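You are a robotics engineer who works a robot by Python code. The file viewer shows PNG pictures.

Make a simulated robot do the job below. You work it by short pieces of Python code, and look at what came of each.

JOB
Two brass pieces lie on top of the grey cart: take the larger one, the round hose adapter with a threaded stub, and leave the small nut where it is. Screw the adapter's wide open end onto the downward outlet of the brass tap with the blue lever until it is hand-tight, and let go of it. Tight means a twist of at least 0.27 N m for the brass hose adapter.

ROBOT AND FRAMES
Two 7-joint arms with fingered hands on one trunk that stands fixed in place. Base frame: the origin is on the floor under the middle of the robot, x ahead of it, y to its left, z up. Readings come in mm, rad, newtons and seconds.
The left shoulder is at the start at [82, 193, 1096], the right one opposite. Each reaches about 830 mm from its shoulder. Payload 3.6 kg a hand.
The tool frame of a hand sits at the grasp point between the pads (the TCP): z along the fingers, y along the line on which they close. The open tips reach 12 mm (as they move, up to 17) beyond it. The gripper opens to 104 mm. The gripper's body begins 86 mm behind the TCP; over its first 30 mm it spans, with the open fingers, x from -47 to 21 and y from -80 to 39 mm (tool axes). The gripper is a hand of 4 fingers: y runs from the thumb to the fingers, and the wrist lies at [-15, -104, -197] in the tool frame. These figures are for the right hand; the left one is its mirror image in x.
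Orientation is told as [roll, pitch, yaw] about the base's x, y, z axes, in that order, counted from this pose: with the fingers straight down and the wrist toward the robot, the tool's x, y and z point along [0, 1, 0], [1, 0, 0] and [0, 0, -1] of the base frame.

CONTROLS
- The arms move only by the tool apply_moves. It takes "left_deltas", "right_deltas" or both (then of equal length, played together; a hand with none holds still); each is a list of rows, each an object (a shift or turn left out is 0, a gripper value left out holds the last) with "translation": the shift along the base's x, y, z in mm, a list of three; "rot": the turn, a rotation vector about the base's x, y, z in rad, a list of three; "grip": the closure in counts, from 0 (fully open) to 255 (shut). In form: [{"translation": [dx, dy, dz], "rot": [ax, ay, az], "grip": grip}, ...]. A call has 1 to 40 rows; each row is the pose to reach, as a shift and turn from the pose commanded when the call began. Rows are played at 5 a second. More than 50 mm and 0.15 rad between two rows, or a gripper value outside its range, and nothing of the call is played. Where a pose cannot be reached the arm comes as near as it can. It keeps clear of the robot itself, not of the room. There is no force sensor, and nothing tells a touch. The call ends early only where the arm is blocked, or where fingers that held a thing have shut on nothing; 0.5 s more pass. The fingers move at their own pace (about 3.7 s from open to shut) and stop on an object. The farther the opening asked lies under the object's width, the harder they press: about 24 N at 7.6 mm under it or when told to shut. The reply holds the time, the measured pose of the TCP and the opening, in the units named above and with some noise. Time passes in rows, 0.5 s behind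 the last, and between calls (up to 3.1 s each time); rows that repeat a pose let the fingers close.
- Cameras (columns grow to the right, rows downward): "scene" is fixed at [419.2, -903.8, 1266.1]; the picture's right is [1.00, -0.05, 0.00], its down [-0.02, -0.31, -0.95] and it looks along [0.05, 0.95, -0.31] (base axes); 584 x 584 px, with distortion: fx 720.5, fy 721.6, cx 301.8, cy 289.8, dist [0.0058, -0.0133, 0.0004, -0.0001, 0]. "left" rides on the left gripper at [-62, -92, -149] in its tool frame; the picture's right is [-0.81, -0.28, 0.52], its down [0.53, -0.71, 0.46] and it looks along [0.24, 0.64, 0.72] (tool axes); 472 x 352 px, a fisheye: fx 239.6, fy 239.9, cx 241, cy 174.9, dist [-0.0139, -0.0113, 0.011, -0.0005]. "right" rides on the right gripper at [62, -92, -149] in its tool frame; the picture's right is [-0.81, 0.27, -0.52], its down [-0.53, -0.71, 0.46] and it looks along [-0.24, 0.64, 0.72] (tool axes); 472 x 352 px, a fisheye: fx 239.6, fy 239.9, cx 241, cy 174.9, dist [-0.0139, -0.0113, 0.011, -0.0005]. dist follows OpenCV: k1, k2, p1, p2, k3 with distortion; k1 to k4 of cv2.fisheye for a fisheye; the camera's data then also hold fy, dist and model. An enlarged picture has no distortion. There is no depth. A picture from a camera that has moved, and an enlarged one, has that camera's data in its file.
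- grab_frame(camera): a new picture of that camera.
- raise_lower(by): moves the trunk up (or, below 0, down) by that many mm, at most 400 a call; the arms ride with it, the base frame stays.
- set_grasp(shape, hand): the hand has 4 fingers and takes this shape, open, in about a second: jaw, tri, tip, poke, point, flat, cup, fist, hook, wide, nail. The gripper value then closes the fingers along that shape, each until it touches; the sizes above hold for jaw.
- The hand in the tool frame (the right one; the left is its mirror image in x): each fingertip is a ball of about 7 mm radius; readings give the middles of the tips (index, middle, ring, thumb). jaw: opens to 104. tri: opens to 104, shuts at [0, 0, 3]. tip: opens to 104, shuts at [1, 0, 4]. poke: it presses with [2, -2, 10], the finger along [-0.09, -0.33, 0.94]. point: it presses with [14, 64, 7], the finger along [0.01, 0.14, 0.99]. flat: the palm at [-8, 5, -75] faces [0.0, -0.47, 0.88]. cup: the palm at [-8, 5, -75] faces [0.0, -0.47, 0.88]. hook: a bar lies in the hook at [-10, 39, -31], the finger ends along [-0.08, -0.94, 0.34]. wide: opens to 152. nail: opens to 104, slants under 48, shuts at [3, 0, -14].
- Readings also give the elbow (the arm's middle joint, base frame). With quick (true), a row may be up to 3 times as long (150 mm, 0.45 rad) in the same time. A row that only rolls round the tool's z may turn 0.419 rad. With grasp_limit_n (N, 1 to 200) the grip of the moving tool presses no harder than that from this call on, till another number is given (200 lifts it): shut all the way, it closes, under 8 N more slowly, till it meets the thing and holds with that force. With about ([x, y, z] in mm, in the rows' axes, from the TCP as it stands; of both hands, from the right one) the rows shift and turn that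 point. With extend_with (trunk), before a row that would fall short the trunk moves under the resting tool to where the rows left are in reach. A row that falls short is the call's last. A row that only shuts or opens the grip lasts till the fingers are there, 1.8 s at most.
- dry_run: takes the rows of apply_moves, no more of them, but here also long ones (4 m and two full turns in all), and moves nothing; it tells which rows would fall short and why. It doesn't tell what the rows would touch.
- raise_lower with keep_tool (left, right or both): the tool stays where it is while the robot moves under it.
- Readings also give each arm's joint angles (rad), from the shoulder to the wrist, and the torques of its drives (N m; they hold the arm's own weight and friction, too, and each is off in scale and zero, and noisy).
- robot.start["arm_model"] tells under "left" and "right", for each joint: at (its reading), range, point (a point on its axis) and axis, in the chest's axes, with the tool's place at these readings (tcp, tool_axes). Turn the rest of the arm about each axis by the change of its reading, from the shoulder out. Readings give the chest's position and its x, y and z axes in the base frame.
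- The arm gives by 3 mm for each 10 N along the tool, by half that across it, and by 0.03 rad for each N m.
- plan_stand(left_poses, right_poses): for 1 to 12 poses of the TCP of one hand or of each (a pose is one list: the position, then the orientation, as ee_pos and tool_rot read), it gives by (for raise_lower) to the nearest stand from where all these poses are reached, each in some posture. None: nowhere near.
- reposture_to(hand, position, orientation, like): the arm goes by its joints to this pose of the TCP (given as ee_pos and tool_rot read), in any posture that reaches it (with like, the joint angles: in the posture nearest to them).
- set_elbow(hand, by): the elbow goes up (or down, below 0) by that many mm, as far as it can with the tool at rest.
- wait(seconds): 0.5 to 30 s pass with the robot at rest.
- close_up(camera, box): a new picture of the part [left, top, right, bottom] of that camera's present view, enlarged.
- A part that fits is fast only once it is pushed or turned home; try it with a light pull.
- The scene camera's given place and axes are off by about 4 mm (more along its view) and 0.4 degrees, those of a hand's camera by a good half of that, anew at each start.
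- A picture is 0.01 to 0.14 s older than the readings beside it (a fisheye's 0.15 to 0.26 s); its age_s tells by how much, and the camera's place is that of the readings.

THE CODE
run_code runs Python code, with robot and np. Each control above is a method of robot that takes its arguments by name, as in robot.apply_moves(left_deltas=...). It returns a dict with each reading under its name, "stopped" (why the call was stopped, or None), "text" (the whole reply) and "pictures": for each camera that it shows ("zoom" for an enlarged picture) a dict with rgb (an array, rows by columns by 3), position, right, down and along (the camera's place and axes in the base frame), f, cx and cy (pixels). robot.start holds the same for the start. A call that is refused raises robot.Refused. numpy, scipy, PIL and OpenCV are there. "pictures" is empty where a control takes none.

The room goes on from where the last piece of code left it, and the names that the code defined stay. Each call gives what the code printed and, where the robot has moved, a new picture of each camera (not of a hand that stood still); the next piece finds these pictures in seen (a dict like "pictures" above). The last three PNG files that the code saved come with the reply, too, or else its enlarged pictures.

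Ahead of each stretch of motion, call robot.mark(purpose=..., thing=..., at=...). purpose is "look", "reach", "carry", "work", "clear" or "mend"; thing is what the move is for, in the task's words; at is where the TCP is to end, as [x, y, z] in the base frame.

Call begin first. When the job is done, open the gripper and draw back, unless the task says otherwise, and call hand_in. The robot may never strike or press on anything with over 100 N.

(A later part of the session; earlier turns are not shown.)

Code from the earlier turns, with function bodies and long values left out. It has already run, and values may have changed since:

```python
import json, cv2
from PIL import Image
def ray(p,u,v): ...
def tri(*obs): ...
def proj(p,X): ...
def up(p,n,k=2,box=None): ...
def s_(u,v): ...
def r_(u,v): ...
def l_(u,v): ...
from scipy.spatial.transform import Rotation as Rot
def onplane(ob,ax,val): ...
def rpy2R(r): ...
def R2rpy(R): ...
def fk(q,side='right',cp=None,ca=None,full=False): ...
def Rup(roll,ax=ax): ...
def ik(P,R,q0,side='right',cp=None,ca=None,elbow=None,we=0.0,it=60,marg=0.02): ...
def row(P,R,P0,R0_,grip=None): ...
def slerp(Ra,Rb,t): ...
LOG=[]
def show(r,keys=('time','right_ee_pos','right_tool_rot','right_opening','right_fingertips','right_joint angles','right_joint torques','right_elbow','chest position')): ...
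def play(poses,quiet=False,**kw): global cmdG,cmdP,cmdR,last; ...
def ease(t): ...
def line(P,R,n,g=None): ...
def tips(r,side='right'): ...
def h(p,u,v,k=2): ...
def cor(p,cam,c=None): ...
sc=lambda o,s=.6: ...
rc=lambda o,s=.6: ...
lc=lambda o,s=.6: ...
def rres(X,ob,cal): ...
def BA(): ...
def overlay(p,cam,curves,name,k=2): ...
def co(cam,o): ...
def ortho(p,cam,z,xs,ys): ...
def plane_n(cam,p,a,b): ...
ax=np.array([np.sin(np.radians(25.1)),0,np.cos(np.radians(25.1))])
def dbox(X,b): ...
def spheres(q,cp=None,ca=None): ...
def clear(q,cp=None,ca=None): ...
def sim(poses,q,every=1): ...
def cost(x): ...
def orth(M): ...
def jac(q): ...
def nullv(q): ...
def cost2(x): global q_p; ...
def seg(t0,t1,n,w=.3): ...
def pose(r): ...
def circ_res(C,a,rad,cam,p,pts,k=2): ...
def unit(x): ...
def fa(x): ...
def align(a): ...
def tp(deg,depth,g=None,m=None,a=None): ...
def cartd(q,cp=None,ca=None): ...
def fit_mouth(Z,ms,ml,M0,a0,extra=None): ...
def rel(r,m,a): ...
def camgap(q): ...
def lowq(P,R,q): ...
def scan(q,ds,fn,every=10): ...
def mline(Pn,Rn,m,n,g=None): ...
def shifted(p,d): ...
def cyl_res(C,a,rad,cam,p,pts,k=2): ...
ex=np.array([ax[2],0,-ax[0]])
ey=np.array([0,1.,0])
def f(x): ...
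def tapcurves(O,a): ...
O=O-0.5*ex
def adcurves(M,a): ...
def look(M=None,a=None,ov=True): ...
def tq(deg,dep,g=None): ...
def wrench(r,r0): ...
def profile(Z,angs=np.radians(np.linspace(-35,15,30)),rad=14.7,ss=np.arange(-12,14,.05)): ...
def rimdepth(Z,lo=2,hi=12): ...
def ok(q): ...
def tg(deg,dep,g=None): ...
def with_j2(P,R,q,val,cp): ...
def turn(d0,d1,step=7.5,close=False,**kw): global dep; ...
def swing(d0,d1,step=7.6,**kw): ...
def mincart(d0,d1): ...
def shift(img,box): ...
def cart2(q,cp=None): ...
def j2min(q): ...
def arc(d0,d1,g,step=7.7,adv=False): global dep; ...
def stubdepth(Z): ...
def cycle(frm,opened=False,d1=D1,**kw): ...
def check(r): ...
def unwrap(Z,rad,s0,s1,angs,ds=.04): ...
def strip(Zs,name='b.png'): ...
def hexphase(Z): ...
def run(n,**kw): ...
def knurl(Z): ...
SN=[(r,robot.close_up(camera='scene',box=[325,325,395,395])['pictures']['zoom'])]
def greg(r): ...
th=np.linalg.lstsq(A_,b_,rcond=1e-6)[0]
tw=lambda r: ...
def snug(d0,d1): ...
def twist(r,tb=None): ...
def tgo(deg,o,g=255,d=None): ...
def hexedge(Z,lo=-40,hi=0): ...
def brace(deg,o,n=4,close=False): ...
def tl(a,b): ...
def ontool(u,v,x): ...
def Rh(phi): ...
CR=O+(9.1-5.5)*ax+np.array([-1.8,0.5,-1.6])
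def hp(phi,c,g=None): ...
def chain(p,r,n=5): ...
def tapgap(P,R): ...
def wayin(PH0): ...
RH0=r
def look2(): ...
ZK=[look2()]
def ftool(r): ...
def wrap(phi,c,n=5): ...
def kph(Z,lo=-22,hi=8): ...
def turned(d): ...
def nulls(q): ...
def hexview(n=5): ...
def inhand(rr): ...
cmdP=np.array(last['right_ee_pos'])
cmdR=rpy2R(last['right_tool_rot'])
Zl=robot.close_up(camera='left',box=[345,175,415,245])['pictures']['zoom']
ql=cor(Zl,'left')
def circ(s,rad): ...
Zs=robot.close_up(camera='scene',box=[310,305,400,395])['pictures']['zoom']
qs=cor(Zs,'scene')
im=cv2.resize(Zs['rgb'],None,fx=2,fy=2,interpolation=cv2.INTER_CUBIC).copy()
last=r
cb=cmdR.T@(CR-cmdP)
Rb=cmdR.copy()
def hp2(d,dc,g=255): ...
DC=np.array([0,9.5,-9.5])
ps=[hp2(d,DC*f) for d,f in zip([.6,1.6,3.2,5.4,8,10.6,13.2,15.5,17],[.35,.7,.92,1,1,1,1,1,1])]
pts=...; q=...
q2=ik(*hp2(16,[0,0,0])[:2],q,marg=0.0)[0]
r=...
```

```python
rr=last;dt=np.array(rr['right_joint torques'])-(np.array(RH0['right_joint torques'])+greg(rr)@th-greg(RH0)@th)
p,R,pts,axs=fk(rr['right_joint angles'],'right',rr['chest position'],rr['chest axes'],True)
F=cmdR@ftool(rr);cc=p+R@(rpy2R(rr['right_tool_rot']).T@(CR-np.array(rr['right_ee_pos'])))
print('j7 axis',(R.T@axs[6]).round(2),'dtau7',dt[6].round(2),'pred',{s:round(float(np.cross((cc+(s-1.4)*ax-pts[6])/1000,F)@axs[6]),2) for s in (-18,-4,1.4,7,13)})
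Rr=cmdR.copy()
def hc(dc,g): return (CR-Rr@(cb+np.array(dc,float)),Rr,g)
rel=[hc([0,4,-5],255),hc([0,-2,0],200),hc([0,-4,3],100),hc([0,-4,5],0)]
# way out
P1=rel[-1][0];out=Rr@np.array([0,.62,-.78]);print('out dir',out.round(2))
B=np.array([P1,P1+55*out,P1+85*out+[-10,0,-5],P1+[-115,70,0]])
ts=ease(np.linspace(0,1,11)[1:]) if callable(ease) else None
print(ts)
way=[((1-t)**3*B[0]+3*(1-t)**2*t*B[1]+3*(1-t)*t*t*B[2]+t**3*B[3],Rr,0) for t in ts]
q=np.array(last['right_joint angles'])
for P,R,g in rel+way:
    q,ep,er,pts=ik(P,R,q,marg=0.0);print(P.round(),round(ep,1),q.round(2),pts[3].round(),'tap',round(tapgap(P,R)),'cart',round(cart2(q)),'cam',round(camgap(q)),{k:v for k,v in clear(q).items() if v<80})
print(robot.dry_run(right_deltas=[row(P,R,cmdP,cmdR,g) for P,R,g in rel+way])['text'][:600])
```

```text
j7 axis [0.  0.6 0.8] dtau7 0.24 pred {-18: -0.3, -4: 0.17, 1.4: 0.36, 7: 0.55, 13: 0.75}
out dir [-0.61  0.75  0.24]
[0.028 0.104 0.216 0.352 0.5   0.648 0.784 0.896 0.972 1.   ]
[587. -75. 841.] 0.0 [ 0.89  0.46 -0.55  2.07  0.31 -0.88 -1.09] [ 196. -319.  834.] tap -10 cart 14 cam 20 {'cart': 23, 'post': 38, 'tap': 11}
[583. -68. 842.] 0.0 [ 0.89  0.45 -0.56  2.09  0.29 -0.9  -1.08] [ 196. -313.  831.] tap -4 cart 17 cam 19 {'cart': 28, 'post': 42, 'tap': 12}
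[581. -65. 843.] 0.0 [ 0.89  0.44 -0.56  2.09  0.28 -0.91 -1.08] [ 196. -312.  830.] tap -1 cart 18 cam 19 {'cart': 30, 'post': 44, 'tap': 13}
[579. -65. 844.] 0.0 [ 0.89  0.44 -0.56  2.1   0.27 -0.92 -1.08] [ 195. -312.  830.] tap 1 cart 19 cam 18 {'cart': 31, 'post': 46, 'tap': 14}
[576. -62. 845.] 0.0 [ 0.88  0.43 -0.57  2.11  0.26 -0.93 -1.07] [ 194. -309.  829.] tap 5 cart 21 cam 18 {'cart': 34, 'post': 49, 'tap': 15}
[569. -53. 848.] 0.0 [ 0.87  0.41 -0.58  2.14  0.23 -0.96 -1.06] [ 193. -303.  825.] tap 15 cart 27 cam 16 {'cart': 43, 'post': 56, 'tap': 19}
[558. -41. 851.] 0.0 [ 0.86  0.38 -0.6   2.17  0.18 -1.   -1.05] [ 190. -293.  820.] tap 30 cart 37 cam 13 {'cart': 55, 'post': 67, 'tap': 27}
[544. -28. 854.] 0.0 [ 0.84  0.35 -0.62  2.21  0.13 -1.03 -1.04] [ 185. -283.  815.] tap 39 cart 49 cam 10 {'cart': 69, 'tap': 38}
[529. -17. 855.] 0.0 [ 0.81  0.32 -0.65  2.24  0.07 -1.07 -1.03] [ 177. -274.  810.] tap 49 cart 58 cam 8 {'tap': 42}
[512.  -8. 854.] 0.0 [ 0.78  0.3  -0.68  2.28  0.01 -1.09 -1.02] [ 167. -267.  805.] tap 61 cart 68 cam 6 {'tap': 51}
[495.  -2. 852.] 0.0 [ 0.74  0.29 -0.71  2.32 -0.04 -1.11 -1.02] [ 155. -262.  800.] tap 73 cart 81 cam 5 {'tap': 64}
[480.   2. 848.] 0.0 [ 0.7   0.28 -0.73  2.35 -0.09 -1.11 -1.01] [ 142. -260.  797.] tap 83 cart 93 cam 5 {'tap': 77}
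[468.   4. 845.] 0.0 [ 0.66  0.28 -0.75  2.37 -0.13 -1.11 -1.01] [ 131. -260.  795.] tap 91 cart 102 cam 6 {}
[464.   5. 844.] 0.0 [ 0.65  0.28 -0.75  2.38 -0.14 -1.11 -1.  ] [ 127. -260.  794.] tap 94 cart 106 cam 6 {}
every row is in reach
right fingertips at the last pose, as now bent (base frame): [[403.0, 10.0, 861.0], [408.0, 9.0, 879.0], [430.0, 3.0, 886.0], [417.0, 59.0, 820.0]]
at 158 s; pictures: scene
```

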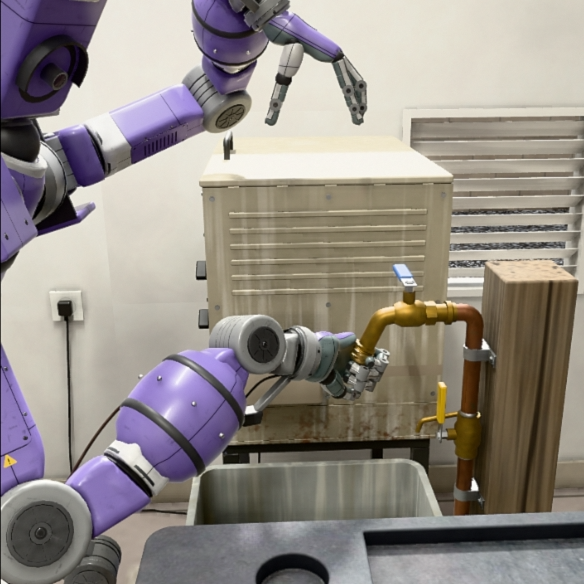

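```python
robot.mark(purpose='clear',thing='brass hose adapter',at=[float(x) for x in way[-1][0]])
rel=[hc([0,4,-5],0),hc([0,-2,0],0),hc([0,-4,3],0),hc([0,-4,3],0)]
rel=[(P,R,g) for (P,R,_),g in zip(rel,(235,200,150,0))]
r=play(rel);inhand(r)
tips=np.array(r['right_fingertips'])[:3]
if tips[:,2].min()>-36:
    r=play(way);inhand(r)
print(shift(robot.grab_frame(camera='scene')['pictures']['scene']['rgb'],(245,548,335,580)))
ZK.append(look2());hexview()
```

```text
stopped: None
   time 160.0
   right_ee_pos [581.4, -69.4, 841.3]
   right_tool_rot [-1.157, 0.081, 1.438]
   right_opening 39.8
   right_fingertips [[7.8, 33.2, -16.4], [-10.6, 37.2, -9.6], [-28.2, 32.0, -16.1], [49.0, 46.8, -43.4]]
   right_joint angles [0.894, 0.468, -0.555, 2.087, 0.33, -0.885, -1.084]
   right_joint torques [10.2, 2.56, 4.08, 4.25, -0.32, 0.67, 0.12]
   right_elbow [194.5, -318.4, 831.2]
   chest position [64.9, 0.4, 1107.4]
  err pos [ 0.487 -4.067 -1.892] rot [0.019 0.008 0.013]
160.0 c [-28.1   8.7 -61.6] phi [-1.4 -0.7 28. ] force [ 1.2 -4.1 -0.7] cart 14
stopped: None
   time 162.3
   right_ee_pos [465.1, 0.3, 842.2]
   right_tool_rot [-1.157, 0.079, 1.44]
   right_opening 39.8
   right_fingertips [[7.8, 33.2, -16.4], [-10.6, 37.2, -9.6], [-27.6, 32.6, -16.0], [49.0, 46.8, -43.4]]
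   right_joint angles [0.646, 0.305, -0.724, 2.384, -0.084, -1.08, -1.005]
   right_joint torques [6.51, -1.39, 2.18, 5.43, -0.32, 0.97, 0.12]
   right_elbow [127.8, -266.1, 795.1]
   chest position [65.1, 0.2, 1107.5]
  err pos [ 0.995 -4.713 -1.774] rot [0.021 0.008 0.015]
162.3 c [-73.4 -44.8  54.4] phi [-1.3 -0.7 28.2] force [-0.6 -1.3  0.1] cart 106
[ 3.18 -0.51]
Traceback (most recent call last):
  File "code91", line 9, in <module>
    ZK.append(look2());hexview()
              ~~~~~^^
  File "code75", line 22, in look2
    c=robot.close_up(camera='right',box=[u-50,v-50,u+50,v+50])['pictures']['zoom']
      ~~~~~~~~~~~~~~^^^^^^^^^^^^^^^^^^^^^^^^^^^^^^^^^^^^^^^^^^
Refused: 358.3298015973828 is not a number from 0 to 352
at 162 s; pictures: scene, right, left, 307_zoom.png, 308_zoom.png, 309_zoom.png
```

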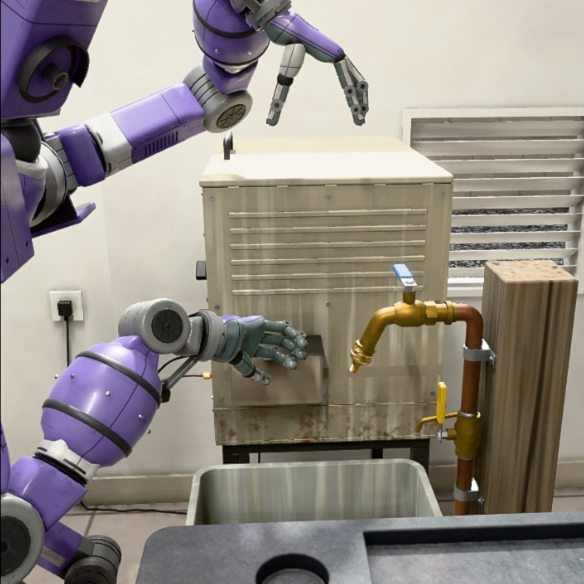

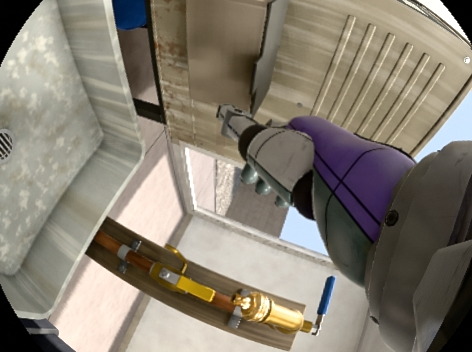

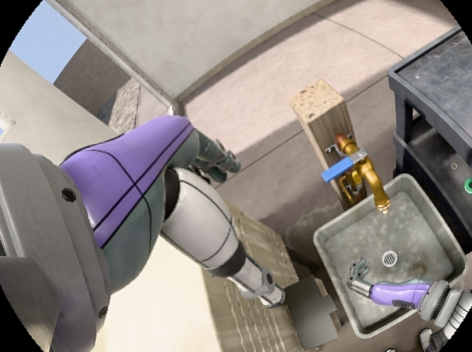

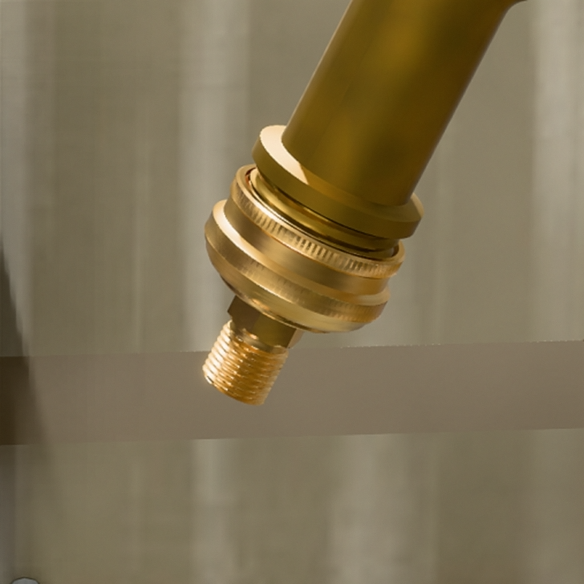

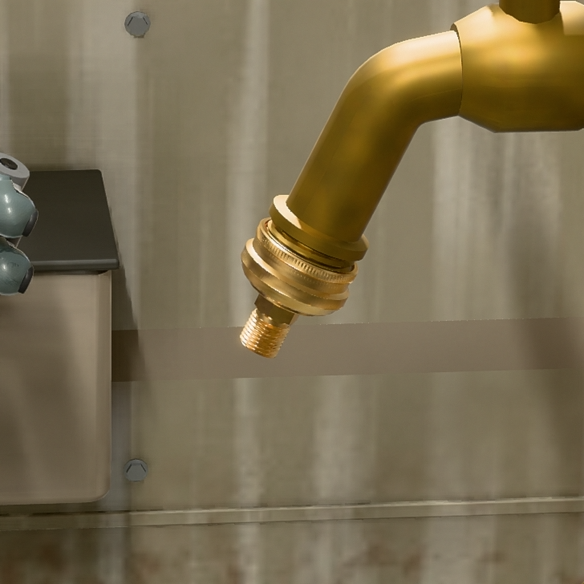

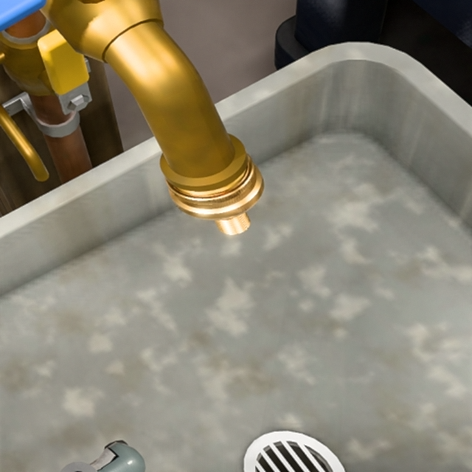

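```python
Z=SN[-1][1];print('hex',hexedge(Z),hexedge(Z,20,48),'knurl',knurl(Z))
angs,g,p=kph(Z,-22,0);print('knurl phase',round(float(-np.angle(np.sum(g*np.exp(-2j*np.pi*(angs+7)/3.68)))/2/np.pi*3.68),2))
a=robot.start['pictures']['scene']['rgb'];b=robot.grab_frame(camera='scene')['pictures']['scene']['rgb']
Image.fromarray(np.hstack([a,b])).save('a.png')
a=robot.start['pictures']['left']['rgb'];b=robot.grab_frame(camera='left')['pictures']['left']['rgb']
Image.fromarray(cv2.resize(np.hstack([a,b]),None,fx=1.5,fy=1.5)).save('b.png')
up(robot.close_up(camera='left',box=[372,30,472,200])['pictures']['zoom'],'c.png',2)
```

```text
hex -28.0 34.2 knurl 7.62
knurl phase 1.47
at 162 s; pictures: a.png, b.png, c.png
```

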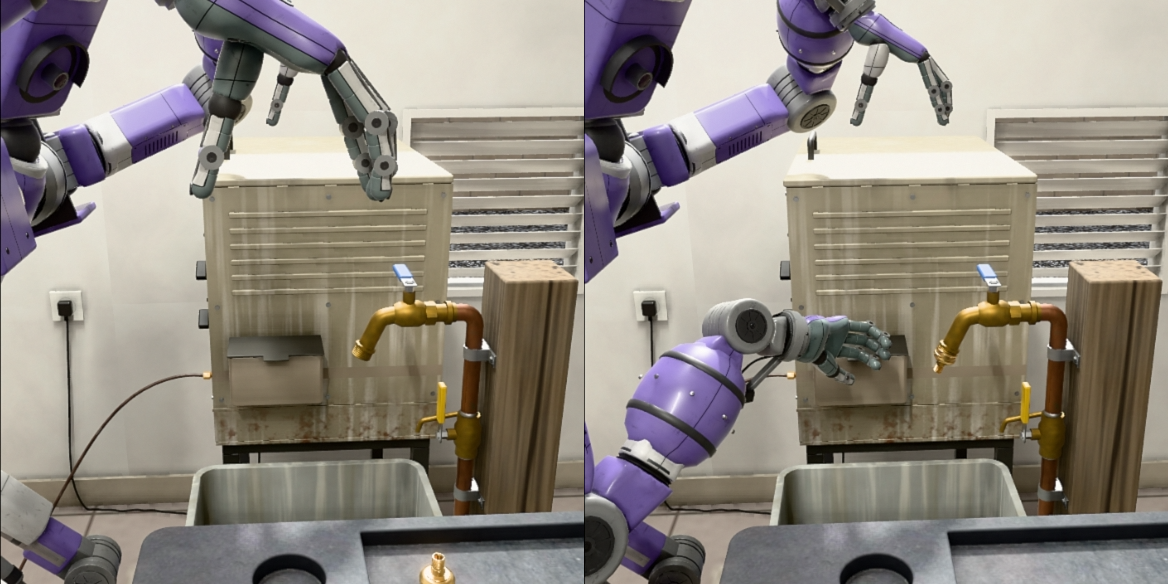

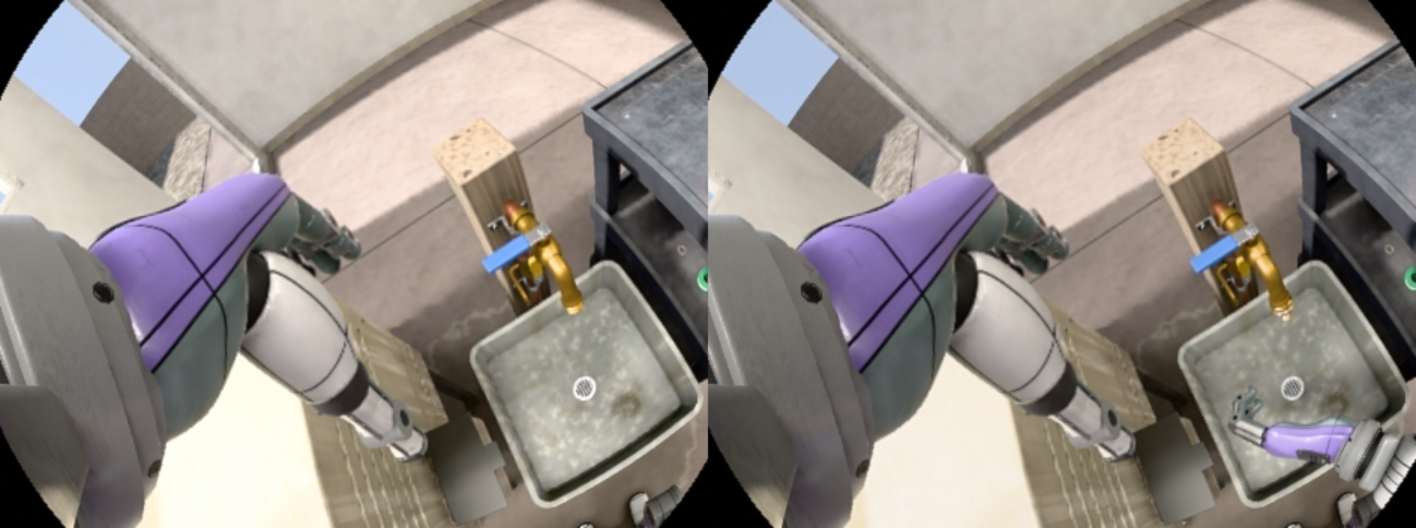

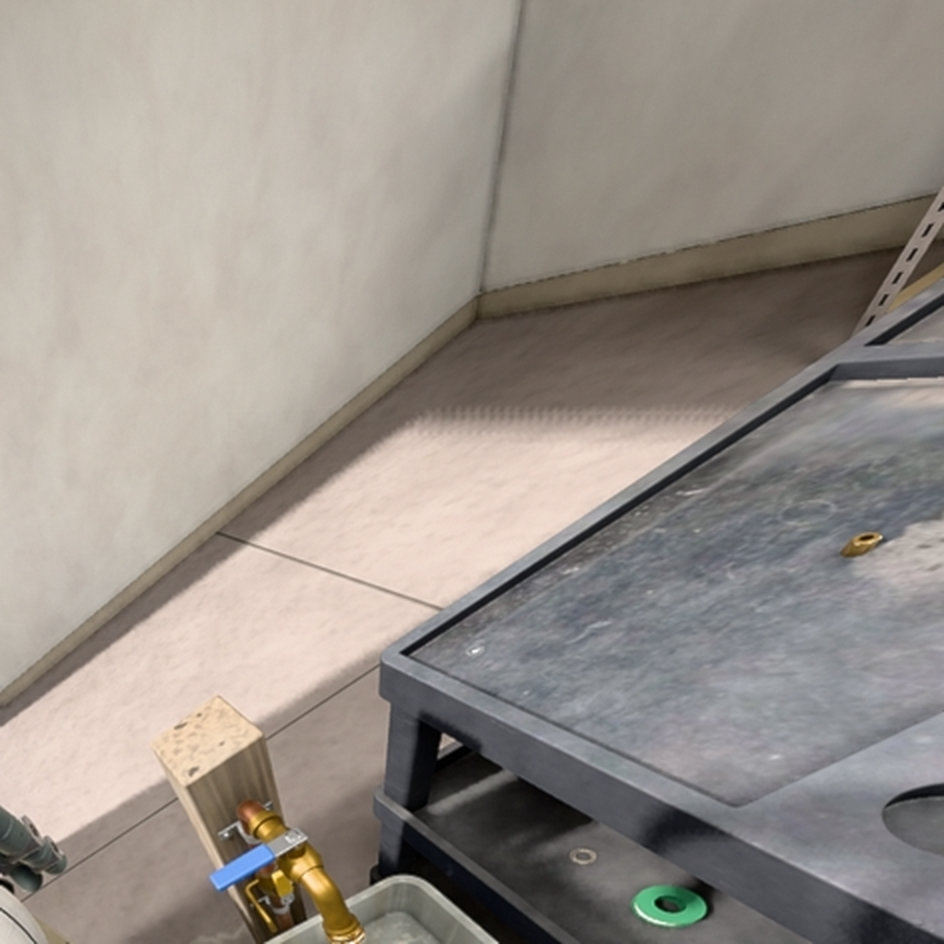

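Request:
hand_in()

```text
Handed in.
```

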